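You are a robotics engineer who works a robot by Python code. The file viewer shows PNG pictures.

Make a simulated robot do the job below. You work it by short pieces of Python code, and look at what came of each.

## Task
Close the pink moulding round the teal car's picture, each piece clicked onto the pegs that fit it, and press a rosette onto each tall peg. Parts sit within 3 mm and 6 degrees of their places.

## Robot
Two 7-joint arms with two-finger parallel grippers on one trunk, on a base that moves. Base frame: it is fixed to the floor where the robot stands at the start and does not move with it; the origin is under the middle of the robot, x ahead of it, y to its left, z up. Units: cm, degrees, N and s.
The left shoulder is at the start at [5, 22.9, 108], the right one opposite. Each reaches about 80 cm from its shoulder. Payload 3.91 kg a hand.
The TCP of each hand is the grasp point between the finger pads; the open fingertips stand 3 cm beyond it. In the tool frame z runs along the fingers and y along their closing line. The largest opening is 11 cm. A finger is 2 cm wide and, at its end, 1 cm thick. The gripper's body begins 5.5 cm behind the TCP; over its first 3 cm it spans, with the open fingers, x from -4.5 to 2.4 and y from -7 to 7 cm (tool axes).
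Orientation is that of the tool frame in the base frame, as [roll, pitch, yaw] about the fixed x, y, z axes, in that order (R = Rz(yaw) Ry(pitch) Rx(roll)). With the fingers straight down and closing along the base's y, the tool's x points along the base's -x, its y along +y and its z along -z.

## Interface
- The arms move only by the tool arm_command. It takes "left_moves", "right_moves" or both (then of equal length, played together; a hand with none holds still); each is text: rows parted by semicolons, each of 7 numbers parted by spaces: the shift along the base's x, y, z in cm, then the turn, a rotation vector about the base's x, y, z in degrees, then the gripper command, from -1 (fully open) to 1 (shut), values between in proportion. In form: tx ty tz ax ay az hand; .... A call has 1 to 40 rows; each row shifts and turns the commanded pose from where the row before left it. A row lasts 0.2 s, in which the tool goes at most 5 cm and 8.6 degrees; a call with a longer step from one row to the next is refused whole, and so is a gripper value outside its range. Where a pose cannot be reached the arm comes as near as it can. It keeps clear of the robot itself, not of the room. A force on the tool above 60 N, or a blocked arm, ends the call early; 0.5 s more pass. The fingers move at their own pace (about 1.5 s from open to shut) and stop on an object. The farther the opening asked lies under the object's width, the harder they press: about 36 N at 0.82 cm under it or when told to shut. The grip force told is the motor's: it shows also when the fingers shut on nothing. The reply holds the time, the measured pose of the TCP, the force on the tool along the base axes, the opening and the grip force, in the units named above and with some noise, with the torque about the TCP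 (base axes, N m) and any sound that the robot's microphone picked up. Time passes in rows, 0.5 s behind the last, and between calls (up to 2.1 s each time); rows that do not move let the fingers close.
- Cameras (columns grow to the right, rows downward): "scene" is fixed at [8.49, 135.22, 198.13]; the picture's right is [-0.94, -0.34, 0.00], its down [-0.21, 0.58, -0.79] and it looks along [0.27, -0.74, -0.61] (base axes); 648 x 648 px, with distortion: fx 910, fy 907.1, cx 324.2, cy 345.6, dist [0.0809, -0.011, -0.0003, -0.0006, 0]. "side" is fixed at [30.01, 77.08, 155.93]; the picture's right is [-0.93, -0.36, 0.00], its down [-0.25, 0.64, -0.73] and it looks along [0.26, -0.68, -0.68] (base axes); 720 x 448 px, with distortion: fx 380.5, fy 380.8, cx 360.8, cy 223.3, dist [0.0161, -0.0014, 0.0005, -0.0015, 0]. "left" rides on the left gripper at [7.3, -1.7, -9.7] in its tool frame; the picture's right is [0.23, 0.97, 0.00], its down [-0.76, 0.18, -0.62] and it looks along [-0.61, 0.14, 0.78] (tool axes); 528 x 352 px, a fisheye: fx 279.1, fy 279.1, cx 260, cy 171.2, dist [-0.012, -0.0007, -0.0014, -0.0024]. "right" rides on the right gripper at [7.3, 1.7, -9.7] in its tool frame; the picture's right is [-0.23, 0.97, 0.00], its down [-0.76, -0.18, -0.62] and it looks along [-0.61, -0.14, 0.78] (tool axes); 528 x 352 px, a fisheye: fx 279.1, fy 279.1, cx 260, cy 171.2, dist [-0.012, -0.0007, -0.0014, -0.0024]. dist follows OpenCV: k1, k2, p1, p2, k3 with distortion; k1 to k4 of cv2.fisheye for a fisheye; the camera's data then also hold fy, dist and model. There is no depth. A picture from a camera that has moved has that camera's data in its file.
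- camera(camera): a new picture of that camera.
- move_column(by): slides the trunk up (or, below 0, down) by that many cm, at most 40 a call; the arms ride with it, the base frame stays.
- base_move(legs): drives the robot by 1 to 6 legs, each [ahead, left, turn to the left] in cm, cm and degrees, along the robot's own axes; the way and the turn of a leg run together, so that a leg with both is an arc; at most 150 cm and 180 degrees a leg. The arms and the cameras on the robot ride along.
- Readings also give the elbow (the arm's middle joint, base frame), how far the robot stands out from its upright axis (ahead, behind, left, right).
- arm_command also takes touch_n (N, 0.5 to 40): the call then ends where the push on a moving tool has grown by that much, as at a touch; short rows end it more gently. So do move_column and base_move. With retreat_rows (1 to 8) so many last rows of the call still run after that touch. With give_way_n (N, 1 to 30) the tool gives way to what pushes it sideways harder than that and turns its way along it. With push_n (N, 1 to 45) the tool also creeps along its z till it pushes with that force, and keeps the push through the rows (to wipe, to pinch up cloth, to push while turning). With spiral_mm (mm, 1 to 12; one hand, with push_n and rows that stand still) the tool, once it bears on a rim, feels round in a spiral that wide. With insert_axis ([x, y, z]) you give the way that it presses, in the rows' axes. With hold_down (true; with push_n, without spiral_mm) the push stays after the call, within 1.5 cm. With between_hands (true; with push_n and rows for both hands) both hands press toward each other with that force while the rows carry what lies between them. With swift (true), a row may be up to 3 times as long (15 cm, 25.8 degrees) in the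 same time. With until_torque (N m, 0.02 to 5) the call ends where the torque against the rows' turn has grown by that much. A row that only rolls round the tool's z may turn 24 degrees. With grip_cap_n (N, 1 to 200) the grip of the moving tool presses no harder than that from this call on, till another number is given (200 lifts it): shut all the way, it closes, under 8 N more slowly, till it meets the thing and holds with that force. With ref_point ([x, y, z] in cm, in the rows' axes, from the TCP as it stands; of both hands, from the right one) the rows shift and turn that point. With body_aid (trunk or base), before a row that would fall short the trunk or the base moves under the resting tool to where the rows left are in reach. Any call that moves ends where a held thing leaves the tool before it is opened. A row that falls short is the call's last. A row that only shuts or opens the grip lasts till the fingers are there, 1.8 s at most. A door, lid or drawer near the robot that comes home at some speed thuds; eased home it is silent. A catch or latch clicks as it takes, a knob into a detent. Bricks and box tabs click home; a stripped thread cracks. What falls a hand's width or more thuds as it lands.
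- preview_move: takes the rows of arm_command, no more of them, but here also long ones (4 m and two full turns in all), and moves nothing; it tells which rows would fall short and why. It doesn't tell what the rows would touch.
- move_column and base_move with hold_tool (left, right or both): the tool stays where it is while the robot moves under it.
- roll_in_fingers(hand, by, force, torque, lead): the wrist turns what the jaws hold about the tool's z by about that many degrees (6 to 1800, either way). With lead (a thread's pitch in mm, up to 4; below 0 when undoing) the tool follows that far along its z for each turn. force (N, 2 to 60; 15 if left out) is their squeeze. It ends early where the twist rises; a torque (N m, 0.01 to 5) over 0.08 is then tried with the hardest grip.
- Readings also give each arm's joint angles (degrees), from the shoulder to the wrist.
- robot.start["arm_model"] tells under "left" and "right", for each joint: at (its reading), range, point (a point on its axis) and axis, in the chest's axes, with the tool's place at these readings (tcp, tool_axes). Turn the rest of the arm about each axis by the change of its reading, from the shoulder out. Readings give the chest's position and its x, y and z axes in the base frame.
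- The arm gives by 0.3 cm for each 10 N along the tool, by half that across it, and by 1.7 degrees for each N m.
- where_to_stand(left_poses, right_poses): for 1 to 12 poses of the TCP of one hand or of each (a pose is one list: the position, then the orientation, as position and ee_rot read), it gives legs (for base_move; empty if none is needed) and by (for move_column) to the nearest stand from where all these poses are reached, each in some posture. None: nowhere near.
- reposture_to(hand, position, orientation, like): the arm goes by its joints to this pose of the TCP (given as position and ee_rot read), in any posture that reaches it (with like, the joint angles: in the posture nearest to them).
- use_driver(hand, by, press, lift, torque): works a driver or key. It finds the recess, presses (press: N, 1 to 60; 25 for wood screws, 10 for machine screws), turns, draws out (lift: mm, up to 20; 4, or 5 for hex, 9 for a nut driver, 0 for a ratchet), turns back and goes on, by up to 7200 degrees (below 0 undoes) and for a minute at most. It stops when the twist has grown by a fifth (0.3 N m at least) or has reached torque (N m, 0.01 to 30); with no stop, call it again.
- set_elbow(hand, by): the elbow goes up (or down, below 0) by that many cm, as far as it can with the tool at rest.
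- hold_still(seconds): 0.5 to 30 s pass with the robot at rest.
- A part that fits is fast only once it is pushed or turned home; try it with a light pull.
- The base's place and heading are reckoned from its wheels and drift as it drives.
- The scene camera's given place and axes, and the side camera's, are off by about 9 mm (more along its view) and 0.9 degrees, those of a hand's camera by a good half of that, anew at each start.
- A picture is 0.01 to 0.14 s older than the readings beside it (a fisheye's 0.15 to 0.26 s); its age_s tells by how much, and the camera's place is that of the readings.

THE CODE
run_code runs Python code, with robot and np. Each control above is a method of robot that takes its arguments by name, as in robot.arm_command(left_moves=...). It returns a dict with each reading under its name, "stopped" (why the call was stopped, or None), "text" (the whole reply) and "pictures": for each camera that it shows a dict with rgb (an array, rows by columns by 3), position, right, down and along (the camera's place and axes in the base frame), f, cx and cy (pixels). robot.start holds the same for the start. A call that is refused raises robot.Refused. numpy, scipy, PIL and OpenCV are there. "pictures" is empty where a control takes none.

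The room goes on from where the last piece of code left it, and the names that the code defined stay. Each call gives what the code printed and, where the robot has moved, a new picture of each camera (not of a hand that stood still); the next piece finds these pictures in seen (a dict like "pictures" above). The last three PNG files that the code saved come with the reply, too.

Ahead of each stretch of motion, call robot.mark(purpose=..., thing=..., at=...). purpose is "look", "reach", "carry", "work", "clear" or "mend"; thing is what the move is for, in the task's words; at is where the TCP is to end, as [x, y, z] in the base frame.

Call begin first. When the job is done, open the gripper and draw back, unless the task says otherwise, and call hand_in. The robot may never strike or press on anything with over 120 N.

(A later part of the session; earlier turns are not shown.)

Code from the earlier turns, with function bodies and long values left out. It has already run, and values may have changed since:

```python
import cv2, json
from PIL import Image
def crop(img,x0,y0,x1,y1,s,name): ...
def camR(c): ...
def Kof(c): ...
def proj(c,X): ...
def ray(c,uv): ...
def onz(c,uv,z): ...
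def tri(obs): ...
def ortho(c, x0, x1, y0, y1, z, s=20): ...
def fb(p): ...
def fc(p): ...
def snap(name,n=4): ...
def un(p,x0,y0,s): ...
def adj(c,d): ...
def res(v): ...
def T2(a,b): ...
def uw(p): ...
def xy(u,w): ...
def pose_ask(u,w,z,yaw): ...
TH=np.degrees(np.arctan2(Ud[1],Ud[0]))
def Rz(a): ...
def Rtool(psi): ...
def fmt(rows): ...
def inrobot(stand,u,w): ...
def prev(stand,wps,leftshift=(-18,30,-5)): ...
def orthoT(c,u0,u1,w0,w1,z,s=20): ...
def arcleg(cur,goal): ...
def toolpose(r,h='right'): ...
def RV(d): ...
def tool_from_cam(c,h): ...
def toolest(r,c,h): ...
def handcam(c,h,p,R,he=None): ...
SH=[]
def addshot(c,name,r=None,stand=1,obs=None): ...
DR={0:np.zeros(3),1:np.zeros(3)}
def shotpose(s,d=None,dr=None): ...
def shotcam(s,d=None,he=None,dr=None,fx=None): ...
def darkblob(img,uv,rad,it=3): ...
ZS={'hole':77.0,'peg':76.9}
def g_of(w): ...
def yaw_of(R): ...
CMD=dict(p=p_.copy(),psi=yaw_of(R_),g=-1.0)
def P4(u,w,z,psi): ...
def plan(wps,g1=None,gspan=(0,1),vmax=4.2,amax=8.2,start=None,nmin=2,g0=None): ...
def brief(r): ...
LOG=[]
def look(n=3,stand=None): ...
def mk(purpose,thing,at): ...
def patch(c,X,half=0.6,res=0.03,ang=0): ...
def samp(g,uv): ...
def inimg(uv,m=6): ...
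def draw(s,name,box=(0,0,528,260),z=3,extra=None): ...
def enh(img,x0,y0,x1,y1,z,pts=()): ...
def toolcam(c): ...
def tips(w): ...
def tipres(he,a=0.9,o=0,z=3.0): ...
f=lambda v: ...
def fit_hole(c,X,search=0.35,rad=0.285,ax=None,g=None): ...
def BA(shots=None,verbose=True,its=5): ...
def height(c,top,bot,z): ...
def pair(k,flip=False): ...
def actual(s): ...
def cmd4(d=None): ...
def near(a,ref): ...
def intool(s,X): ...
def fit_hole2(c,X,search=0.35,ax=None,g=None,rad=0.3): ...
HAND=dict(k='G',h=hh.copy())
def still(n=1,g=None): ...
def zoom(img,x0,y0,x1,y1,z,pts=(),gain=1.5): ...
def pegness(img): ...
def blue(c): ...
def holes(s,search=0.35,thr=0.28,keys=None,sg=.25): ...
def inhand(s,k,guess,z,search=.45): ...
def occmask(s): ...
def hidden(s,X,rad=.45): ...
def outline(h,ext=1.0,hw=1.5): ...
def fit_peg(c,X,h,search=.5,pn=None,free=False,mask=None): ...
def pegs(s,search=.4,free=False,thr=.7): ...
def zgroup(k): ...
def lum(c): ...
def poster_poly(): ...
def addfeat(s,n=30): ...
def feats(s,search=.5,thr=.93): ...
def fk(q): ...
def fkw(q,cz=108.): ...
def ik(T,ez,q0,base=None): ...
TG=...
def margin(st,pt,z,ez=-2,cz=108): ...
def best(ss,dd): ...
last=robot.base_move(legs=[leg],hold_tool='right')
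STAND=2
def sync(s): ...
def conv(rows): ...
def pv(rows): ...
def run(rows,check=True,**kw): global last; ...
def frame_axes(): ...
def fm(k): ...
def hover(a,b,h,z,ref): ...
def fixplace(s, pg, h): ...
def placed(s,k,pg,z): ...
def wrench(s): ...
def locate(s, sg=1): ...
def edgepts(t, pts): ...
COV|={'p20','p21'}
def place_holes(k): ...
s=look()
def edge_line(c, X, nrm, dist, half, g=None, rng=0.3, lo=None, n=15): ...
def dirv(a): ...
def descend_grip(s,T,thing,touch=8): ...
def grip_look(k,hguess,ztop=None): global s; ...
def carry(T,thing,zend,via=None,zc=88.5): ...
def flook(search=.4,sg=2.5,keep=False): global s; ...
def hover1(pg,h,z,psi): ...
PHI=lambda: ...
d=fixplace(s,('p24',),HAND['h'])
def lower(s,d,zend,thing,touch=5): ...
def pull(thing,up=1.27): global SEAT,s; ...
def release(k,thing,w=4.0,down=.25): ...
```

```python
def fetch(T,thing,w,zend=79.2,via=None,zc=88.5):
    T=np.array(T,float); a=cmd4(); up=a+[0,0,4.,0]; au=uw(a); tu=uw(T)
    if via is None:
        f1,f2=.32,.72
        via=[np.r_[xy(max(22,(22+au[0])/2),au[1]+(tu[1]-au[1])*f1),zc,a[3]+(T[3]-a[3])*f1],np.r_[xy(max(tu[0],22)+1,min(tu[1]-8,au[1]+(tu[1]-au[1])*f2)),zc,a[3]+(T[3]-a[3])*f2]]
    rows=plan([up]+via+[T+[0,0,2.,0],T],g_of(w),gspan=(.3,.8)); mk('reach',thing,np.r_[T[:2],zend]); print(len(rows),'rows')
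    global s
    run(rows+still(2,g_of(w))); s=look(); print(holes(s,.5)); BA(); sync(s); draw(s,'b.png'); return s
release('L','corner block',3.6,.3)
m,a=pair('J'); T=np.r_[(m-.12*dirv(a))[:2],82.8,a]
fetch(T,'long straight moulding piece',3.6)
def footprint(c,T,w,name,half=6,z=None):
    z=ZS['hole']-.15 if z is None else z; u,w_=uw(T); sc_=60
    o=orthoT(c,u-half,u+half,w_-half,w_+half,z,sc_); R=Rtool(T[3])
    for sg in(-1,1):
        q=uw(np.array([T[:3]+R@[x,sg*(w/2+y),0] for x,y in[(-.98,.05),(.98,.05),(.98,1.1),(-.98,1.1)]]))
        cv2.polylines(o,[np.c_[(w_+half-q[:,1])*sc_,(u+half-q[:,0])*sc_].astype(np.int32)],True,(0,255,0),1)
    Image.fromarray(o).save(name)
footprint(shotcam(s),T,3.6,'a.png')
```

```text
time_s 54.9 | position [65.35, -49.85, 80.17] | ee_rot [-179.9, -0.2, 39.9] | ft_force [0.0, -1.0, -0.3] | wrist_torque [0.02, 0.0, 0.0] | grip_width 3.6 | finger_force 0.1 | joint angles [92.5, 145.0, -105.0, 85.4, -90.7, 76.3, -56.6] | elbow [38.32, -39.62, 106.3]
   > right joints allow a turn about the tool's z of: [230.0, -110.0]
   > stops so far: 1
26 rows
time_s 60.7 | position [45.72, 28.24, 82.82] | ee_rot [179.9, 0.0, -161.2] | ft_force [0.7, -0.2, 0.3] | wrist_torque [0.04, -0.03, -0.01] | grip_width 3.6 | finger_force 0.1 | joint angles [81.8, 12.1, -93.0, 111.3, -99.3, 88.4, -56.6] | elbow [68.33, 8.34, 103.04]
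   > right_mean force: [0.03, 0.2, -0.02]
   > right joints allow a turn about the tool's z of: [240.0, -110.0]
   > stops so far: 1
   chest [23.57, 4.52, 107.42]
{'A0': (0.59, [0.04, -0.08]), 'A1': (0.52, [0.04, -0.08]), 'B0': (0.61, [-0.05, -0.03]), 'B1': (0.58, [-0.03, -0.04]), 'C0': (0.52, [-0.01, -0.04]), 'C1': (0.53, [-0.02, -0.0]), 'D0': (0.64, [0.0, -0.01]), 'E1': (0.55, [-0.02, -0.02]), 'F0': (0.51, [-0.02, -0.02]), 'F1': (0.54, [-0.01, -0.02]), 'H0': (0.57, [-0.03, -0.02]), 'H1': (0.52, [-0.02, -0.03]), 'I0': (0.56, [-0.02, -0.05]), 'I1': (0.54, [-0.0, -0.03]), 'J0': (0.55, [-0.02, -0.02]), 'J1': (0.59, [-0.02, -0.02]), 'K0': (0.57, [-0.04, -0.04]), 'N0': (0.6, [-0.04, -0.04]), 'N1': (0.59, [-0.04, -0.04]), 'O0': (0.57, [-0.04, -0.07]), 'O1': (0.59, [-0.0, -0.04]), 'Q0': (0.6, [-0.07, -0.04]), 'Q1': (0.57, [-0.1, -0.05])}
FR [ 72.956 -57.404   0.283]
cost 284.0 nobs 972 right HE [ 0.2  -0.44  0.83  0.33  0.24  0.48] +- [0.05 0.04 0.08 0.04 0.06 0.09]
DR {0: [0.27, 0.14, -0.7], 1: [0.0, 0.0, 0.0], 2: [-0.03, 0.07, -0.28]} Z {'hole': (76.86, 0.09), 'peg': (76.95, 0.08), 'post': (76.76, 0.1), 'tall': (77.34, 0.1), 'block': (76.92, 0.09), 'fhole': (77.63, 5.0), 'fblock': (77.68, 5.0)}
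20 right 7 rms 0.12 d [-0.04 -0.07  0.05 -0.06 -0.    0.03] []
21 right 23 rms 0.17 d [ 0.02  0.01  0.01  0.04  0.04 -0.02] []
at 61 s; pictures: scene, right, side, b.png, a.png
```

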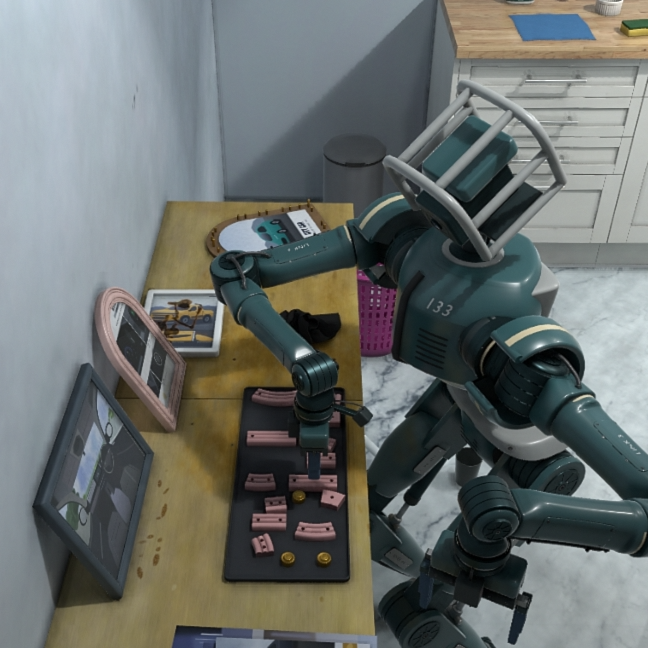

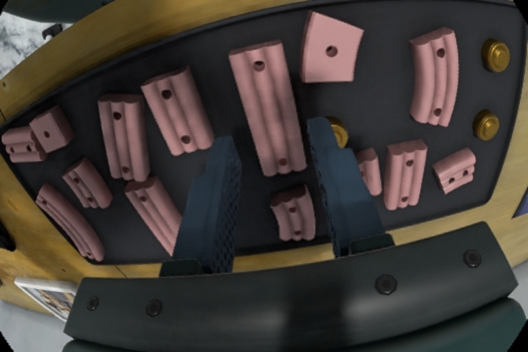

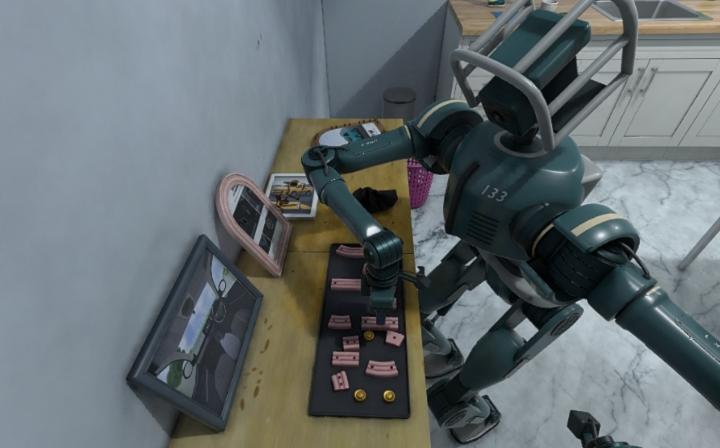

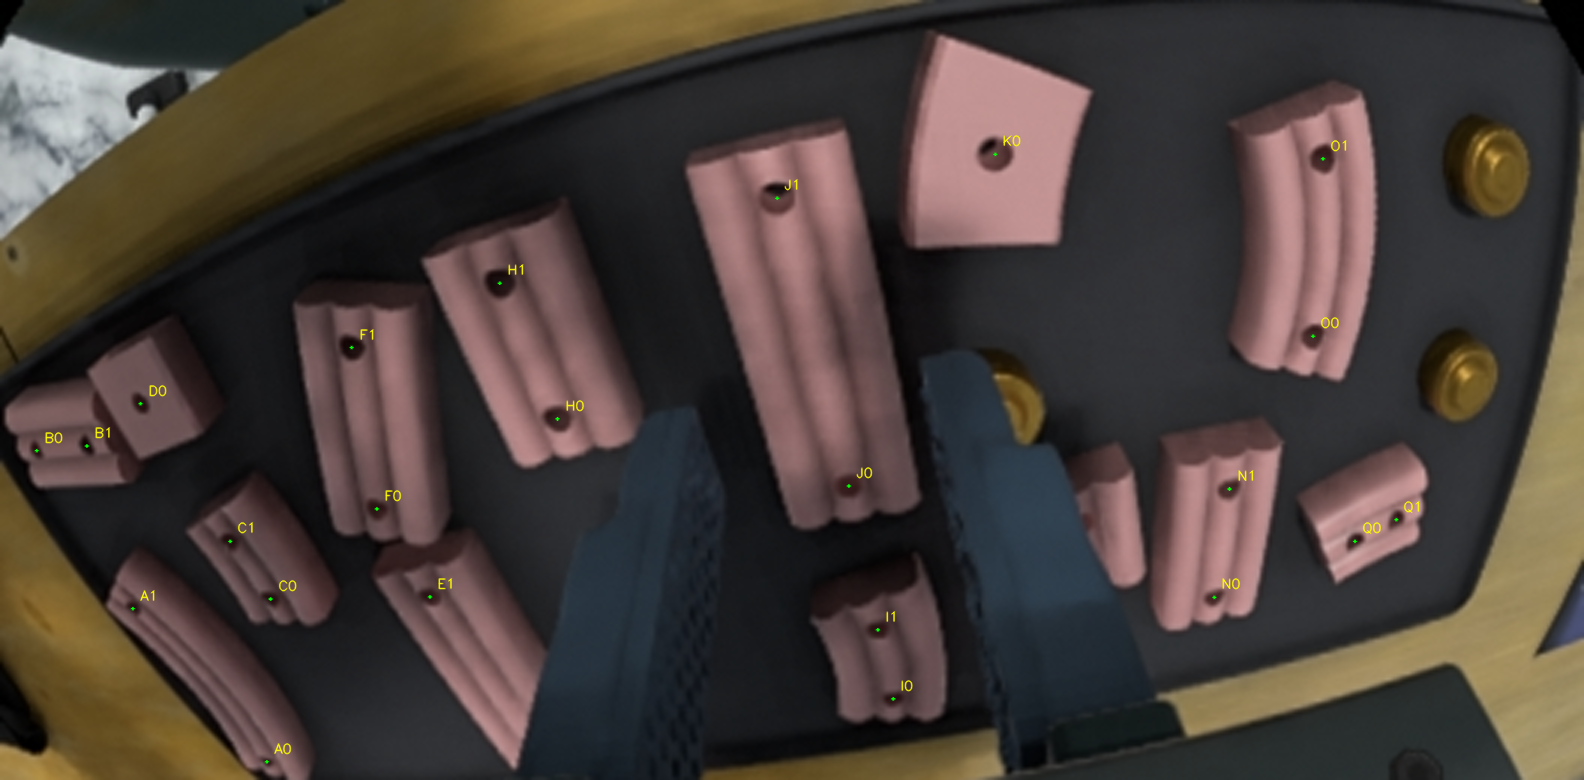

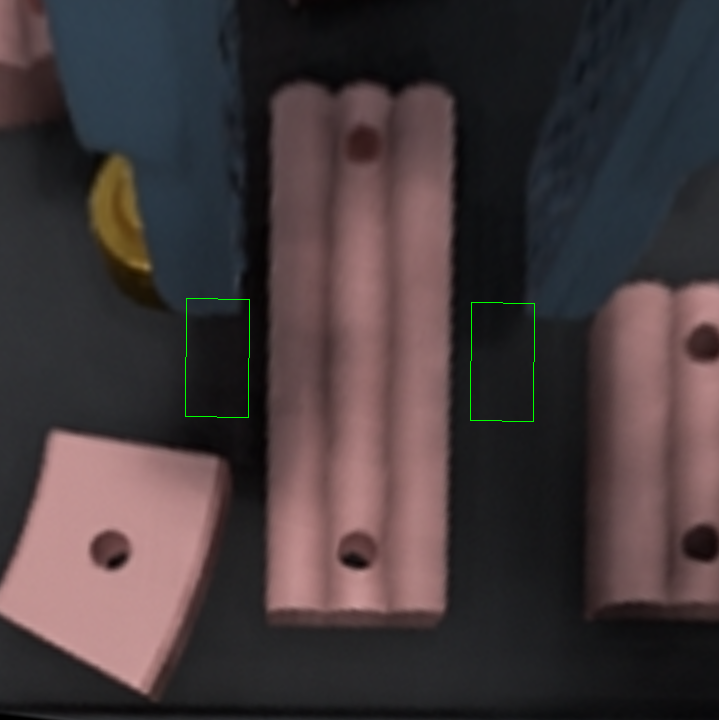

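```python
m,a=pair('J'); descend_grip(s,np.r_[(m-.2*dirv(a))[:2],ZS['hole']+2.27,a],'long straight moulding piece')
grip_look('J',[(-3.55,0),(3.15,0)])
assert 2.7<last['right_grip_width']<3.0 and abs(np.linalg.norm(HAND['h'][0]-HAND['h'][1])-6.7)<.12
def zhov(extra=.55): return 77.62+HAND['h'][0,2]+1.18+extra
T=hover('p26','p25',HAND['h'],zhov(),-50); print(T)
carry(T,'long straight moulding piece',79.9); flook()
d=fixplace(s,('p26','p25'),HAND['h']); print(np.round(d,3),np.round(actual(s)-cmd4(),2)); inhand(s,'J',HAND['h'],HAND['h'][0,2]); draw(s,'a.png')
```

```text
time_s 62.5 | position [45.62, 28.35, 79.22] | ee_rot [179.9, 0.0, -161.2] | ft_force [0.0, -1.2, 0.3] | wrist_torque [-0.01, -0.01, 0.0] | grip_width 2.89 | finger_force 36.1 | joint angles [78.4, 11.7, -96.7, 109.5, -103.8, 85.3, -57.1] | elbow [67.72, 8.03, 101.03]
   > right_mean force: [0.16, -0.17, 0.36]
   > right joints allow a turn about the tool's z of: [240.0, -110.0]
   > stops so far: 1
   chest [23.58, 4.52, 107.42]
J [-3.635  0.001  2.306] 0.58 0.31 [286.07 202.49]
J [3.084 0.009 2.306] 0.57 0.33 [257.58  92.8 ]
15 landmarks; d [-0.03 -0.06 -0.06 -0.05 -0.01 -0.04] span 6.718 6.7 actual-cmd [-0.07 -0.    0.04  0.09]
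[ 69.80140731 -53.61953546  81.65635855 -50.2753156 ]
27 rows
time_s 68.4 | position [70.04, -53.29, 81.59] | ee_rot [179.8, -0.3, 130.1] | ft_force [0.4, -0.2, -0.7] | wrist_torque [0.01, 0.04, -0.02] | grip_width 2.89 | finger_force 36.4 | joint angles [92.9, 134.4, -103.4, 68.5, -87.5, 79.0, -153.4] | elbow [43.79, -39.94, 106.48]
   > right_mean force: [0.13, 0.2, -0.47]
   > right joints allow a turn about the tool's z of: [320.0, -10.0]
   > stops so far: 1
located with 19 points, rms 0.43 d [ 0.09 -0.12  0.01  0.01 -0.04  0.18]
located with 18 points, rms 0.41 d [ 0.1  -0.11  0.01 -0.03 -0.01  0.15]
['f2', 'f3', 'f4', 'f5', 'f6', 'f8', 'f9', 'f10', 'f11', 'f12', 'f13', 'f14', 'f16', 'f17', 'f18'] ['p23'] {'hG0': (0.5, [0.02, 0.05])}
[-0.059  0.027  0.    -0.255] [ 0.06 -0.05 -0.    0.25]
J [-3.64  -0.007  2.306] 0.55 0.33 [285.94 202.57]
J [3.081 0.004 2.306] 0.53 0.33 [257.49  92.89]
at 68 s; pictures: scene, right, side, b.png, a.png
```

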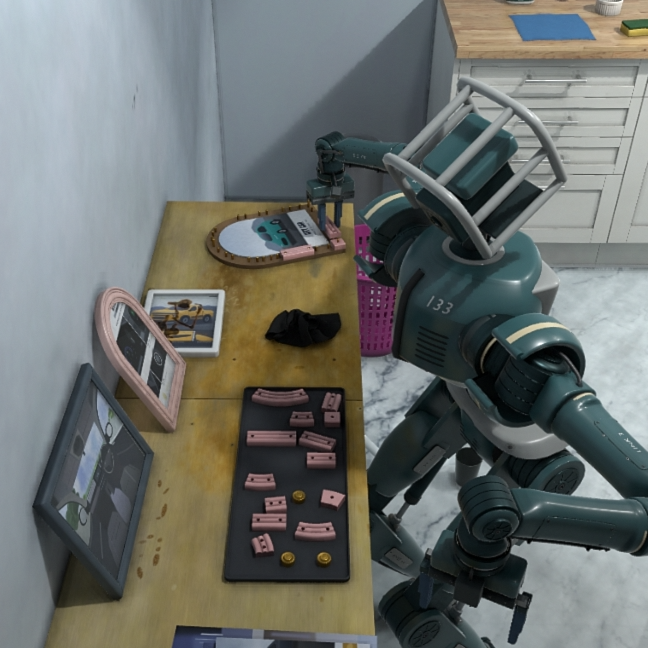

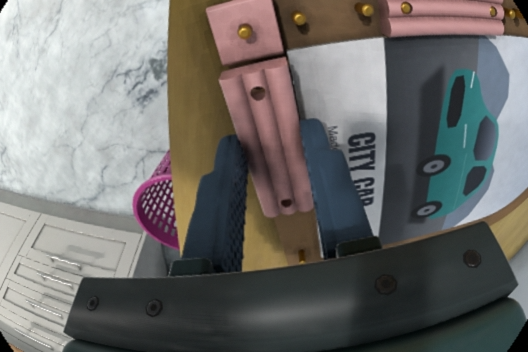

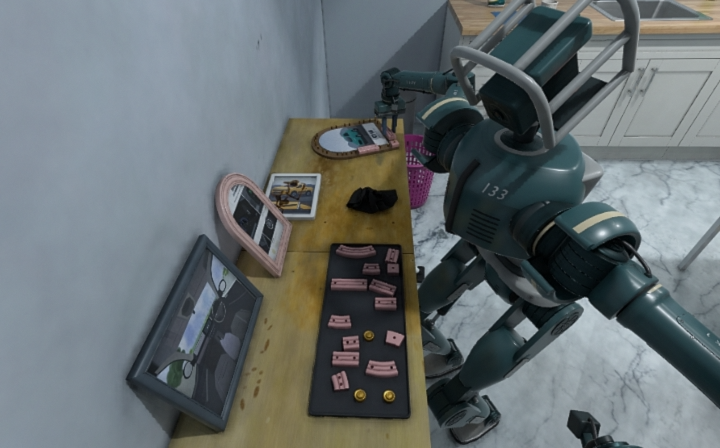

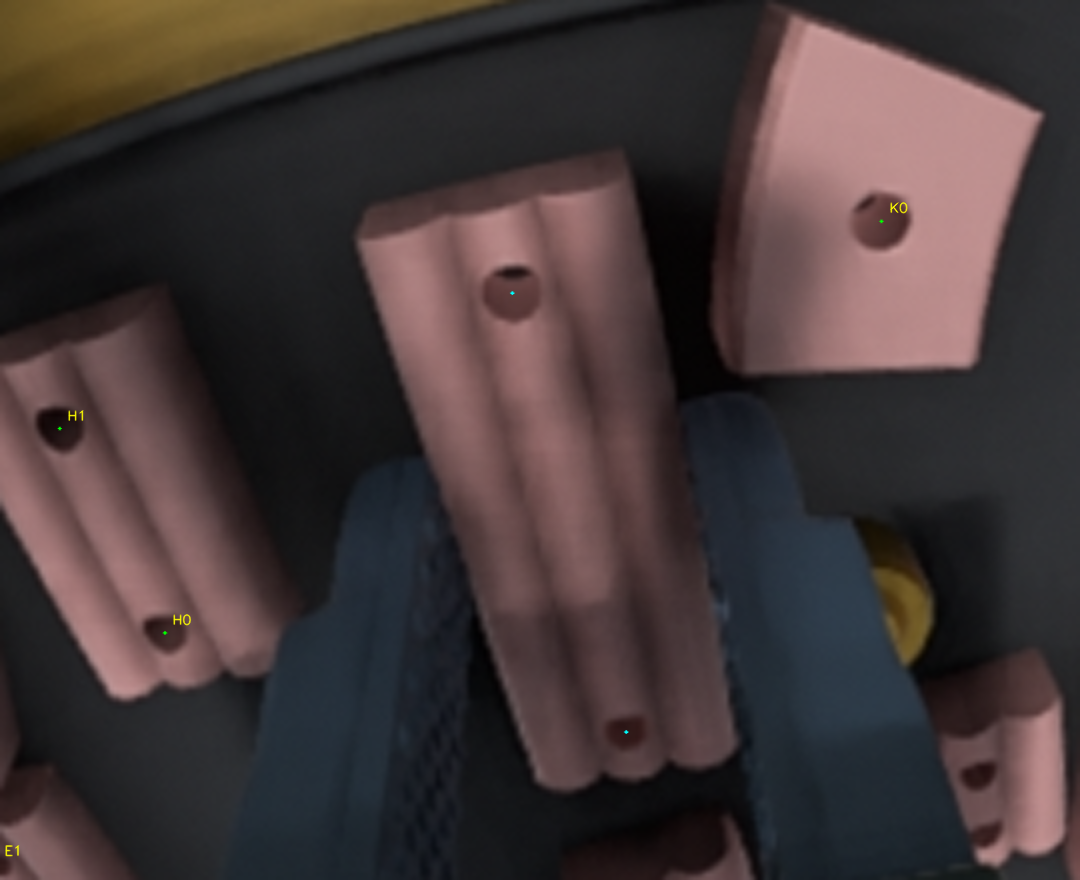

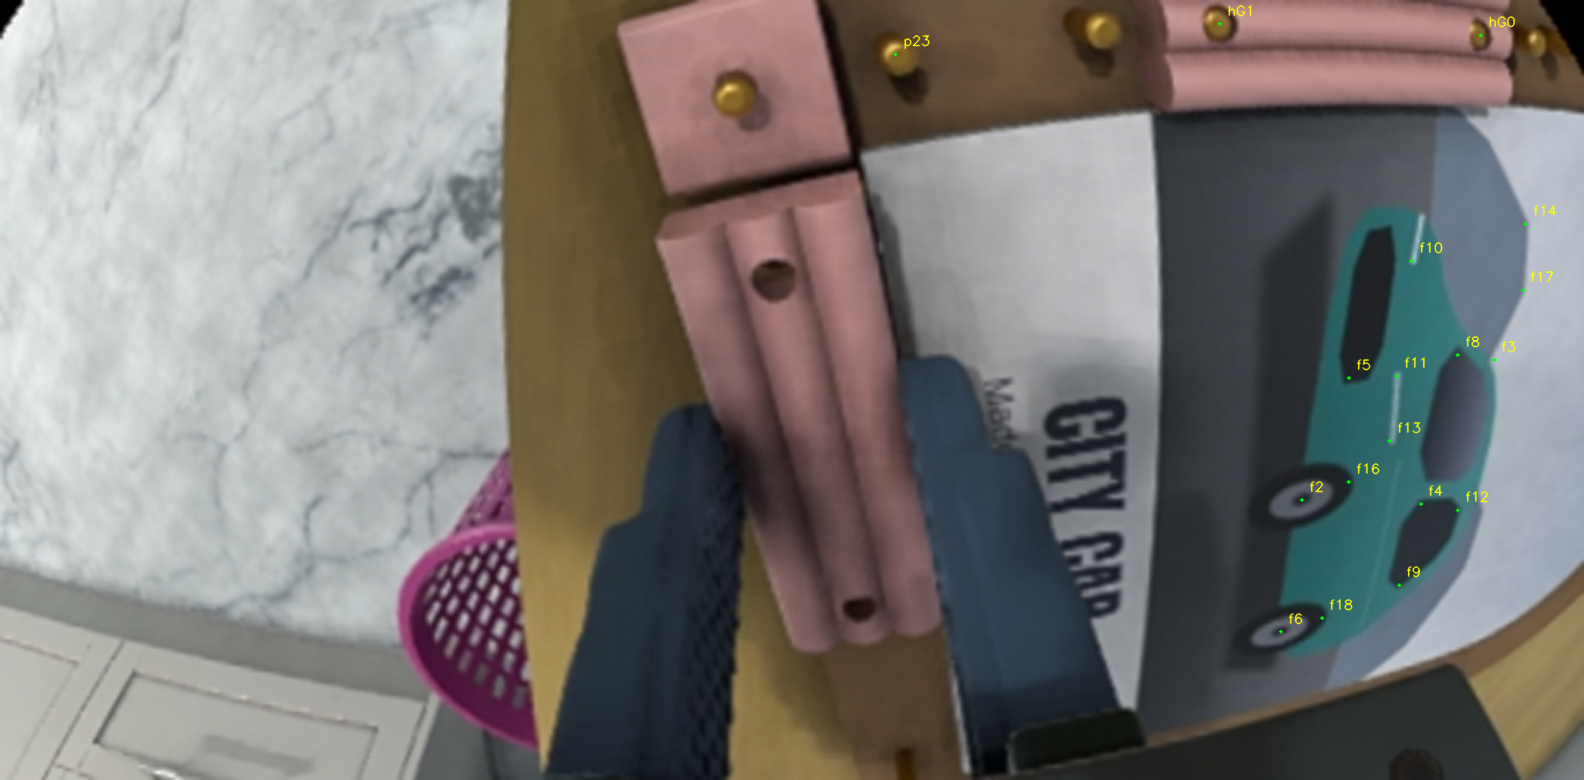

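```python
EP=[100]
def keepshot(s):
    EP[0]+=1; DR[EP[0]]=DR[s['stand']].copy(); s['stand']=EP[0]; SH.append(s)
keepshot(s); s['obs'].pop('hG1',None); pegs(s,.15); BA(verbose=False); print(addfeat(s,12)); feats(s,.125,.9); BA(its=3)
c=shotcam(s); d=fixplace(s,('p26','p25'),HAND['h']); print(np.round(d,3))
X=np.r_[fm('p24')[:2],77.70]
for a in(0,180,270): print(a,np.round(edge_line(c,X,dirv(PHI()+a),1.45,1.0,rng=.25),3))
tc=toolcam(s['c']); print('J end bottom',edge_line(tc,HAND['h'][1]+[0,0,1.16],dirv(0),.97,1.2,rng=.15))
print(intool(s,[X,fm('p25'),fm('p26')]))
Image.fromarray(zoom(s['c']['rgb'],195,0,320,110,10,proj(c,[np.r_[X[:2],z] for z in(77.7,78.0,78.3,78.6)]),1.3)).save('a.png')
```

```text
['f19', 'f20', 'f21', 'f22', 'f23']
FR [ 72.952 -57.41    0.278]
cost 305.1 nobs 1046 right HE [ 0.21 -0.44  0.83  0.33  0.23  0.49] +- [0.05 0.04 0.08 0.04 0.05 0.09]
DR {0: [0.26, 0.15, -0.7], 1: [0.0, 0.0, 0.0], 2: [-0.04, 0.06, -0.29], 101: [0.02, -0.04, -0.28]} Z {'hole': (76.86, 0.08), 'peg': (76.96, 0.08), 'post': (76.72, 0.09), 'tall': (77.35, 0.1), 'block': (76.92, 0.09), 'fhole': (77.71, 0.11), 'fblock': (77.68, 5.0)}
22 right 15 rms 0.21 d [-0.03 -0.06 -0.06 -0.05 -0.   -0.04] []
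23 right 22 rms 0.11 d [ 0.   -0.   -0.   -0.03  0.01 -0.  ] []
[-0.012  0.019  0.    -0.099]
0 [ 1.471 -0.211  0.006]
180 [ 1.471 -0.353  0.005]
270 [ 1.35  -1.605  0.035]
J end bottom (np.float64(1.0245498056775215), np.float64(-0.3519618222431913), np.float64(0.007013121545375427))
[[ 5.59271952  0.02214737  3.97433976]
 [ 3.08847483  0.01357025  4.69546811]
 [-3.6113848  -0.00504366  4.65629677]]
at 68 s; pictures: a.png
```

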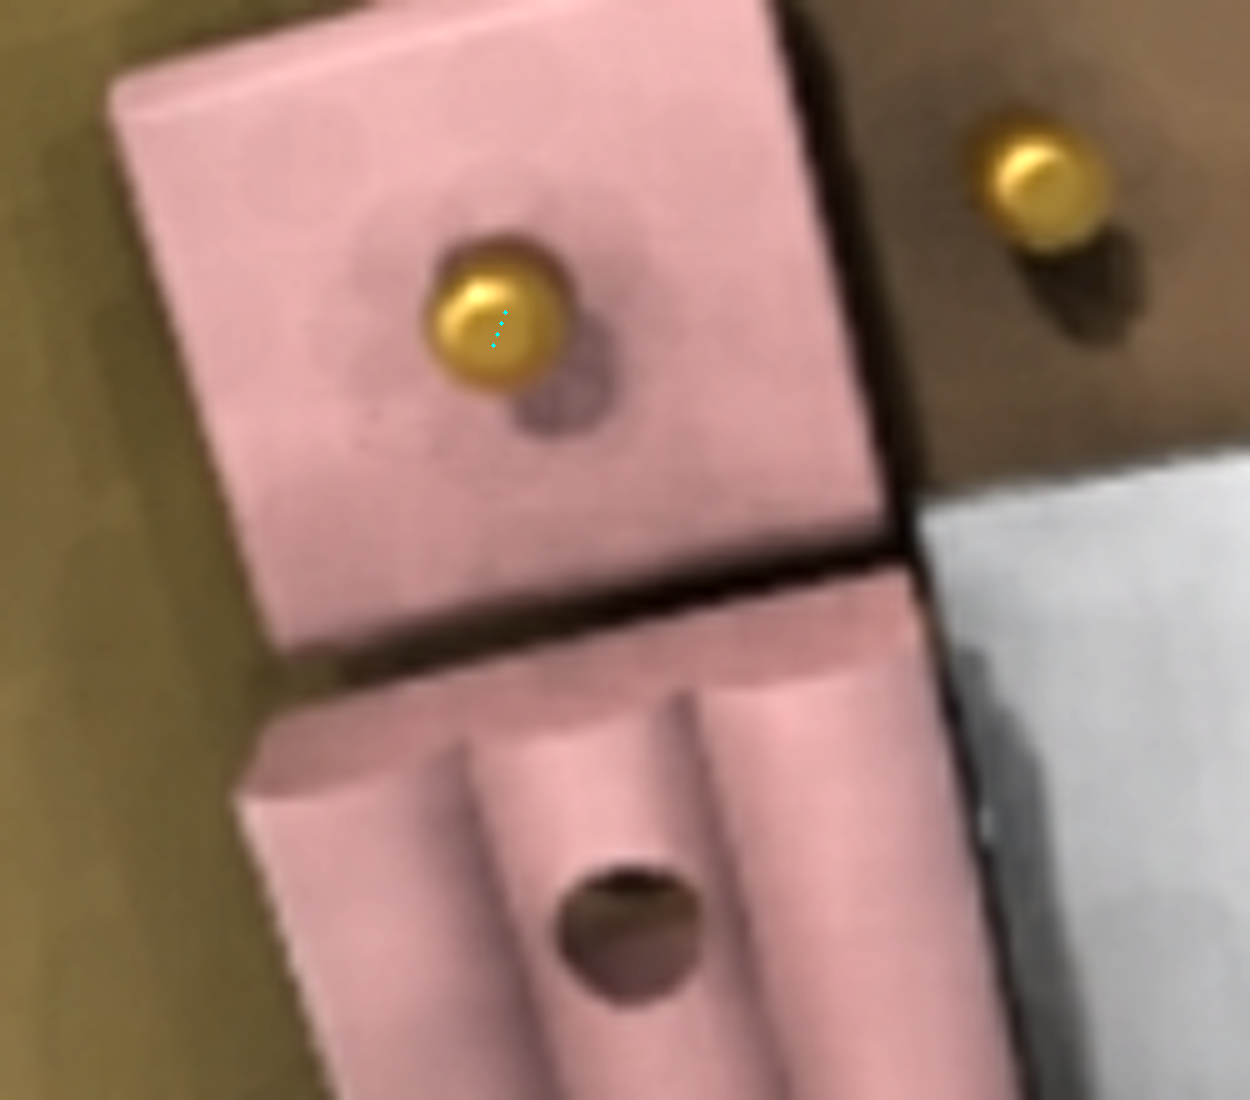

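```python
d=fixplace(s,('p26','p25'),HAND['h'])+np.r_[.035*dirv(CMD['psi']),0]
lower(s,d,77.72+HAND['h'][0,2]+.04,'long straight moulding piece, onto its pegs'); flook()
print(np.round(actual(s),2),np.round(fixplace(s,('p26','p25'),HAND['h']),3)); inhand(s,'J',HAND['h'],HAND['h'][0,2]); draw(s,'b.png'); wrench(s)
```

```text
time_s 70.0 | position [70.06, -53.28, 79.94] | ee_rot [179.8, -0.3, 130.1] | ft_force [-0.2, 0.5, -0.4] | wrist_torque [-0.03, 0.01, 0.0] | grip_width 2.89 | finger_force 35.7 | joint angles [94.3, 134.1, -106.0, 67.7, -87.7, 77.1, -153.6] | elbow [44.26, -39.91, 105.74]
   > right joints allow a turn about the tool's z of: [320.0, -10.0]
   > stops so far: 1
located with 18 points, rms 0.33 d [-0.   -0.03  0.01 -0.03  0.02 -0.05]
located with 18 points, rms 0.30 d [-0.02 -0.05  0.04  0.06  0.08  0.02]
['f2', 'f3', 'f4', 'f5', 'f8', 'f10', 'f11', 'f12', 'f13', 'f16', 'f19', 'f20', 'f21', 'f22', 'f23'] ['p22', 'p23'] {'hG1': (0.5, [-0.03, 0.02])}
[ 69.82 -53.63  80.14 -50.17] [-0.008 -0.016  0.    -0.104]
J [-3.646 -0.002  2.306] 0.54 0.34 [286.04 202.63]
J [ 3.081 -0.001  2.306] 0.5 0.33 [257.39  92.93]
F tool [0.5 0.2 0.4] contact at x,y [7.91 7.9 ]
at 70 s; pictures: scene, right, side, b.png
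```

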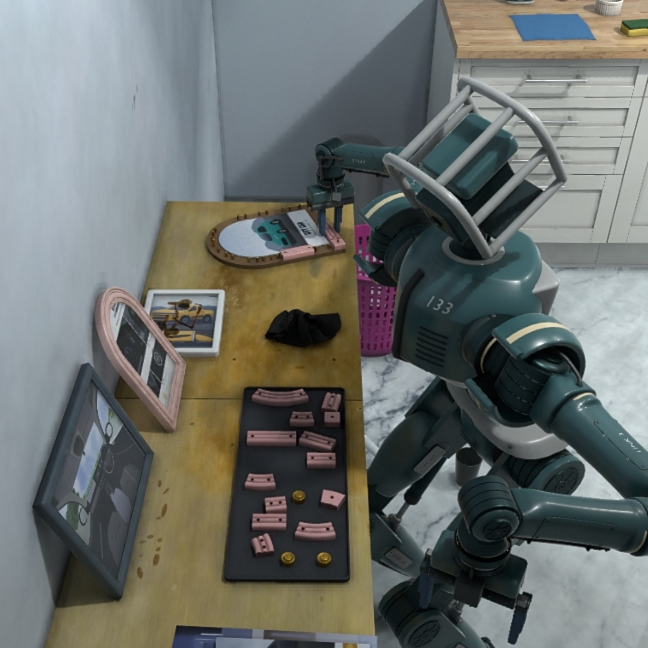

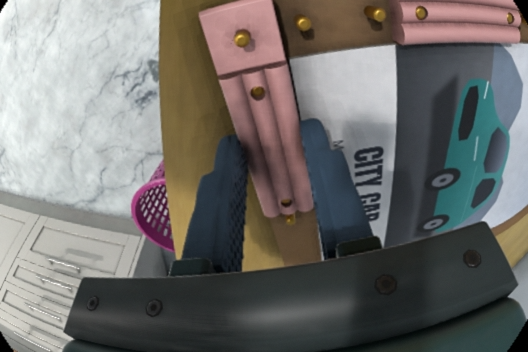

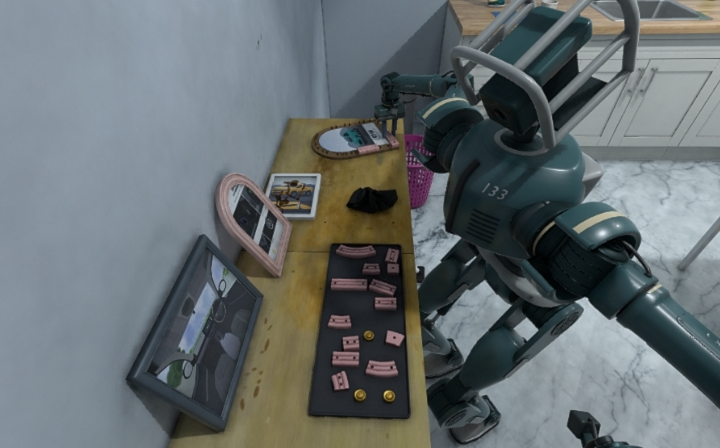

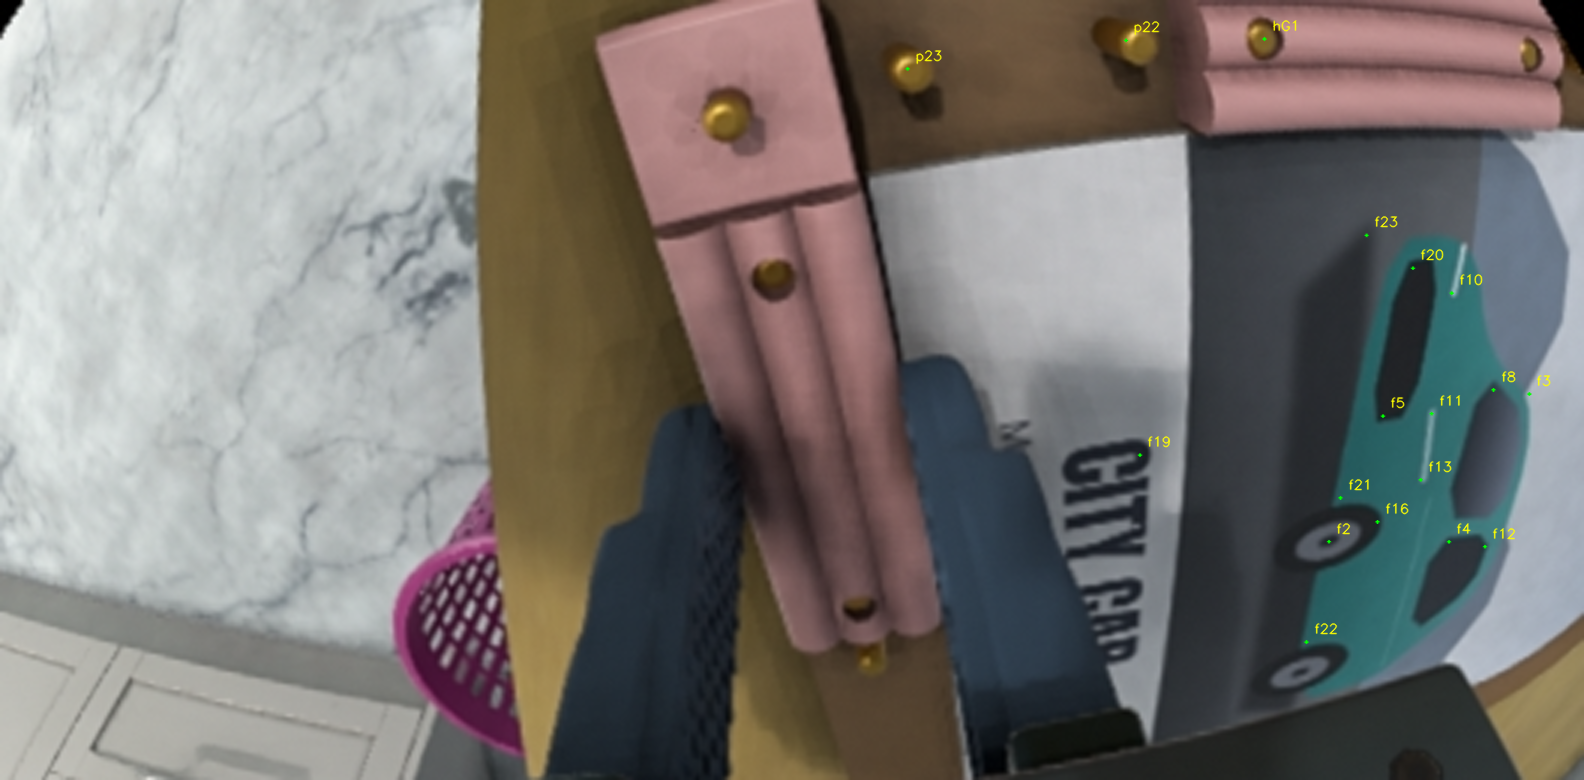

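```python
def press(thing,n=20,rows=7):
    sync(s); mk('work',thing+', pressed home',cmd4())
    r=run(still(rows),check=False,push_n=n); flook(sg=3); wrench(s)
    print('top of the piece at %.2f'%(actual(s)[2]-HAND['h'][0,2])); draw(s,'b.png',(130,0,400,240),4)
    return 'snap' in r['text']
if press('long straight moulding piece'): pull('long straight moulding piece',1.22)
```

```text
time_s 71.6 | position [70.0, -53.33, 79.98] | ee_rot [180.0, 0.0, 130.2] | ft_force [-0.5, -1.0, 16.7] | wrist_torque [-0.07, 0.02, 0.0] | grip_width 2.89 | finger_force 35.5 | joint angles [94.6, 133.9, -106.6, 67.4, -87.7, 76.6, -153.8] | elbow [44.22, -40.21, 105.58]
   > right_mean force: [-1.11, -0.34, 16.23]
   > right joints allow a turn about the tool's z of: [330.0, -10.0]
   > heard: snap
   > stops so far: 1
located with 18 points, rms 0.33 d [ 0.01 -0.04 -0.13  0.03 -0.08 -0.15]
located with 18 points, rms 0.25 d [ 0.   -0.06 -0.11  0.1  -0.02 -0.08]
['f2', 'f3', 'f4', 'f5', 'f8', 'f10', 'f11', 'f12', 'f13', 'f16', 'f19', 'f20', 'f21', 'f22', 'f23'] ['p22', 'p23'] {'hG1': (0.49, [-0.03, 0.02])}
F tool [ -0.4  -1.  -16.7] contact at x,y [-0.17 -0.18]
top of the piece at 77.66
time_s 73.0 | position [70.12, -53.42, 79.99] | ee_rot [-179.7, -0.2, 130.1] | ft_force [-2.1, -0.7, -4.8] | wrist_torque [-0.06, 0.17, 0.26] | grip_width 2.89 | finger_force 36.3 | joint angles [93.6, 133.9, -106.0, 67.9, -87.4, 77.0, -153.4] | elbow [44.19, -40.11, 105.86]
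   > right_mean force: [-2.21, -0.02, -4.83]
   > right joints allow a turn about the tool's z of: [330.0, -10.0]
   > stops so far: 1
located with 18 points, rms 0.28 d [-0.08  0.1  -0.17  0.19 -0.38 -0.12]
located with 18 points, rms 0.28 d [-0.09  0.1  -0.16  0.19 -0.37 -0.12]
['f2', 'f3', 'f4', 'f5', 'f8', 'f10', 'f11', 'f12', 'f13', 'f16', 'f19', 'f20', 'f21', 'f22', 'f23'] ['p22', 'p23'] {'hG1': (0.47, [-0.04, 0.02])}
hand rose 0.06 by the readings, 0.01 against the board
at 73 s; pictures: scene, side, b.png
```

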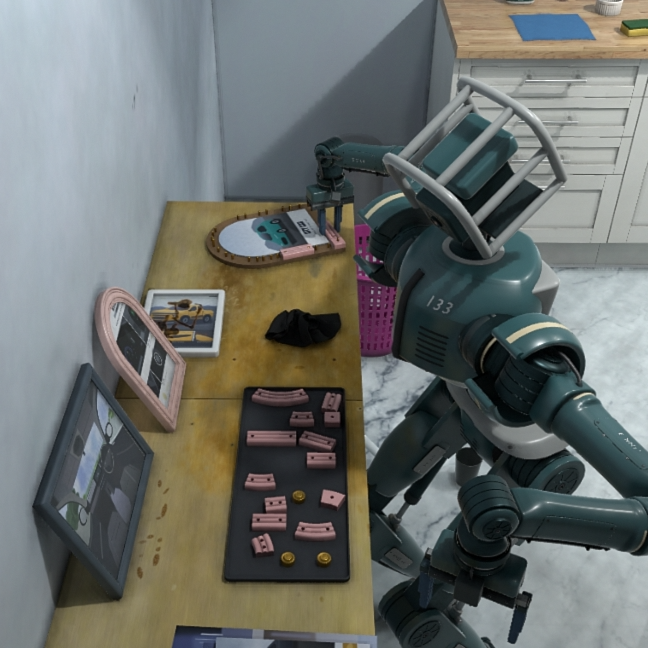

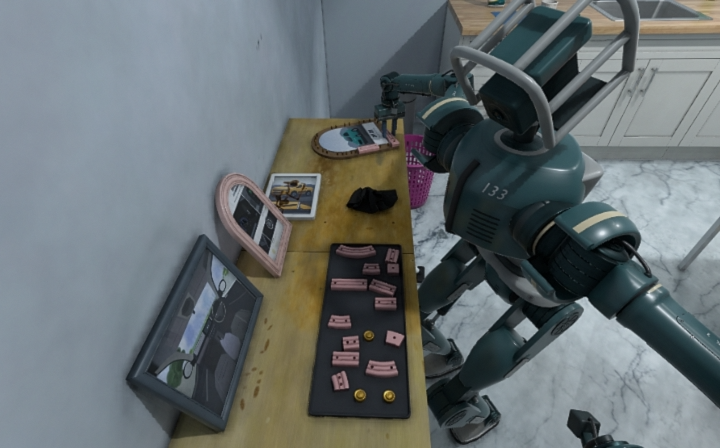

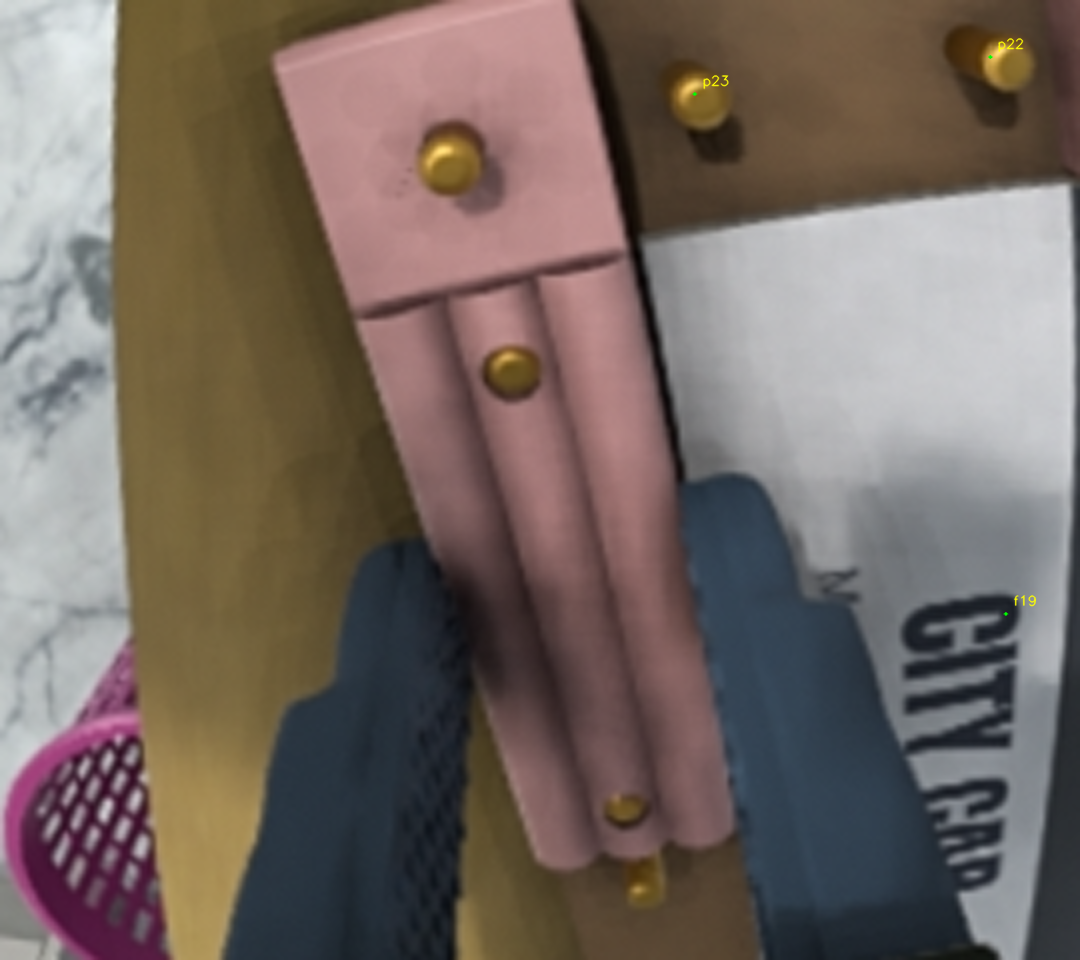

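```python
release('J','long straight moulding piece',3.8,.3)
m,a=pair('E'); T=np.r_[m[:2],82.8,a]
def fetchrows(T,w,zc=88.5):
    a=cmd4(); up=a+[0,0,4.,0]; au=uw(a); tu=uw(T); f1,f2=.32,.72
    via=[np.r_[xy(max(22,(22+au[0])/2),au[1]+(tu[1]-au[1])*f1),zc,a[3]+(T[3]-a[3])*f1],np.r_[xy(max(tu[0],22)+1,min(tu[1]-8,au[1]+(tu[1]-au[1])*f2)),zc,a[3]+(T[3]-a[3])*f2]]
    return plan([up]+via+[T+[0,0,2.,0],T],g_of(w),gspan=(.3,.8))
mk('reach','longest straight moulding piece',np.r_[T[:2],79.2])
run(fetchrows(T,3.8))
def basenow():
    L_=[l[1] for l in LOG[-8:]]; return np.array([np.mean([(np.array(l['robot x, y, heading'][:2])+l['chest position'][:2])/2 for l in L_],0).tolist()+[np.mean([np.degrees(np.arctan2(l['chest axes'][0][1],l['chest axes'][0][0])) for l in L_])]])[0]
def step(u,w,h,new):
    global last,STAND
    b=basenow(); dr=DR[STAND]; g=Rz(-dr[2])[:2,:2]@(xy(u,w)-dr[:2]); leg=arcleg(b,[*g,h+TH-dr[2]]); print(np.round(b,2),np.round(leg,2))
    last=robot.base_move(legs=[leg],hold_tool='right'); brief(last); print(last['robot x, y, heading'],uw(np.array(last['chest position'])))
    DR[new]=dr.copy(); STAND=new; LOG.append((dict(CMD),{k:v for k,v in last.items() if k!='pictures'},{}))
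step(-18.8,-16.4,32.5,3)
s=look(); s['sg']=1.5; print(holes(s,.9)); BA(); print(holes(s,.2)); BA(); sync(s); draw(s,'b.png')
```

```text
time_s 73.8 | position [70.02, -53.38, 79.97] | ee_rot [179.9, -0.2, 129.8] | ft_force [-0.2, -0.2, 0.0] | wrist_torque [0.0, -0.01, 0.02] | grip_width 3.77 | finger_force 0.2 | joint angles [93.9, 134.0, -106.4, 67.7, -87.3, 76.5, -153.3] | elbow [44.38, -39.86, 105.89]
   > right joints allow a turn about the tool's z of: [330.0, -10.0]
   > stops so far: 1
time_s 79.0 | position [57.01, 20.18, 82.83] | ee_rot [179.9, -0.1, -161.7] | ft_force [-0.4, -0.4, -0.1] | wrist_torque [0.02, -0.02, 0.01] | grip_width 3.77 | finger_force 0.0 | joint angles [78.6, 38.8, -90.4, 122.1, -101.6, 88.2, -72.2] | elbow [73.3, -5.4, 103.19]
   > right joints allow a turn about the tool's z of: [250.0, -100.0]
   > stops so far: 1
[23.82  4.48 42.65] [ -6.27 -11.1    9.39]
time_s 82.2 | position [57.11, 20.17, 82.94] | ee_rot [180.0, -0.3, -161.8] | ft_force [0.2, 0.1, 0.0] | wrist_torque [-0.02, 0.01, 0.01] | grip_width 3.77 | finger_force 0.0 | joint angles [79.0, 27.5, -88.8, 107.2, -100.3, 89.0, -66.7] | elbow [75.58, -3.18, 102.83]
   > stops so far: 1
[27.29, -7.76, 51.8] [-18.95666853 -16.12304254]
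{'A0': (0.6, [0.04, 0.01]), 'A1': (0.54, [0.01, 0.07]), 'C0': (0.54, [0.02, 0.07]), 'C1': (0.55, [0.03, 0.09]), 'I0': (0.6, [0.08, 0.07]), 'I1': (0.59, [0.08, 0.08]), 'M0': (0.61, [0.1, 0.1]), 'M1': (0.6, [0.1, 0.1])}
FR [ 72.952 -57.41    0.276]
cost 307.1 nobs 1062 right HE [ 0.21 -0.44  0.83  0.33  0.23  0.49] +- [0.05 0.04 0.08 0.04 0.05 0.09]
DR {0: [0.26, 0.15, -0.7], 1: [0.0, 0.0, 0.0], 2: [-0.04, 0.06, -0.29], 101: [0.02, -0.04, -0.28], 3: [-0.01, -0.2, -0.09]} Z {'hole': (76.86, 0.08), 'peg': (76.96, 0.08), 'post': (76.72, 0.09), 'tall': (77.35, 0.1), 'block': (76.93, 0.09), 'fhole': (77.71, 0.11), 'fblock': (77.68, 5.0)}
23 right 22 rms 0.11 d [ 0.   -0.   -0.   -0.03  0.01 -0.  ] []
24 right 8 rms 0.11 d [-0.   -0.   -0.01  0.02  0.04  0.  ] []
{'A0': (0.59, [0.01, -0.02]), 'A1': (0.56, [0.0, 0.01]), 'C0': (0.52, [-0.0, -0.0]), 'C1': (0.55, [0.0, 0.01]), 'I0': (0.6, [-0.01, -0.0]), 'I1': (0.59, [-0.0, -0.0]), 'M0': (0.59, [0.0, 0.0]), 'M1': (0.61, [0.0, 0.0])}
FR [ 72.952 -57.41    0.276]
cost 307.1 nobs 1062 right HE [ 0.21 -0.44  0.83  0.33  0.23  0.49] +- [0.05 0.04 0.08 0.04 0.05 0.09]
DR {0: [0.26, 0.15, -0.7], 1: [0.0, 0.0, 0.0], 2: [-0.04, 0.06, -0.29], 101: [0.02, -0.04, -0.28], 3: [-0.01, -0.2, -0.09]} Z {'hole': (76.86, 0.08), 'peg': (76.96, 0.08), 'post': (76.72, 0.09), 'tall': (77.35, 0.1), 'block': (76.93, 0.09), 'fhole': (77.71, 0.11), 'fblock': (77.68, 5.0)}
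23 right 22 rms 0.11 d [ 0.   -0.   -0.   -0.03  0.01 -0.  ] []
24 right 8 rms 0.11 d [-0.   -0.   -0.01  0.02  0.04  0.  ] []
at 82 s; pictures: scene, right, left, side, b.png
```

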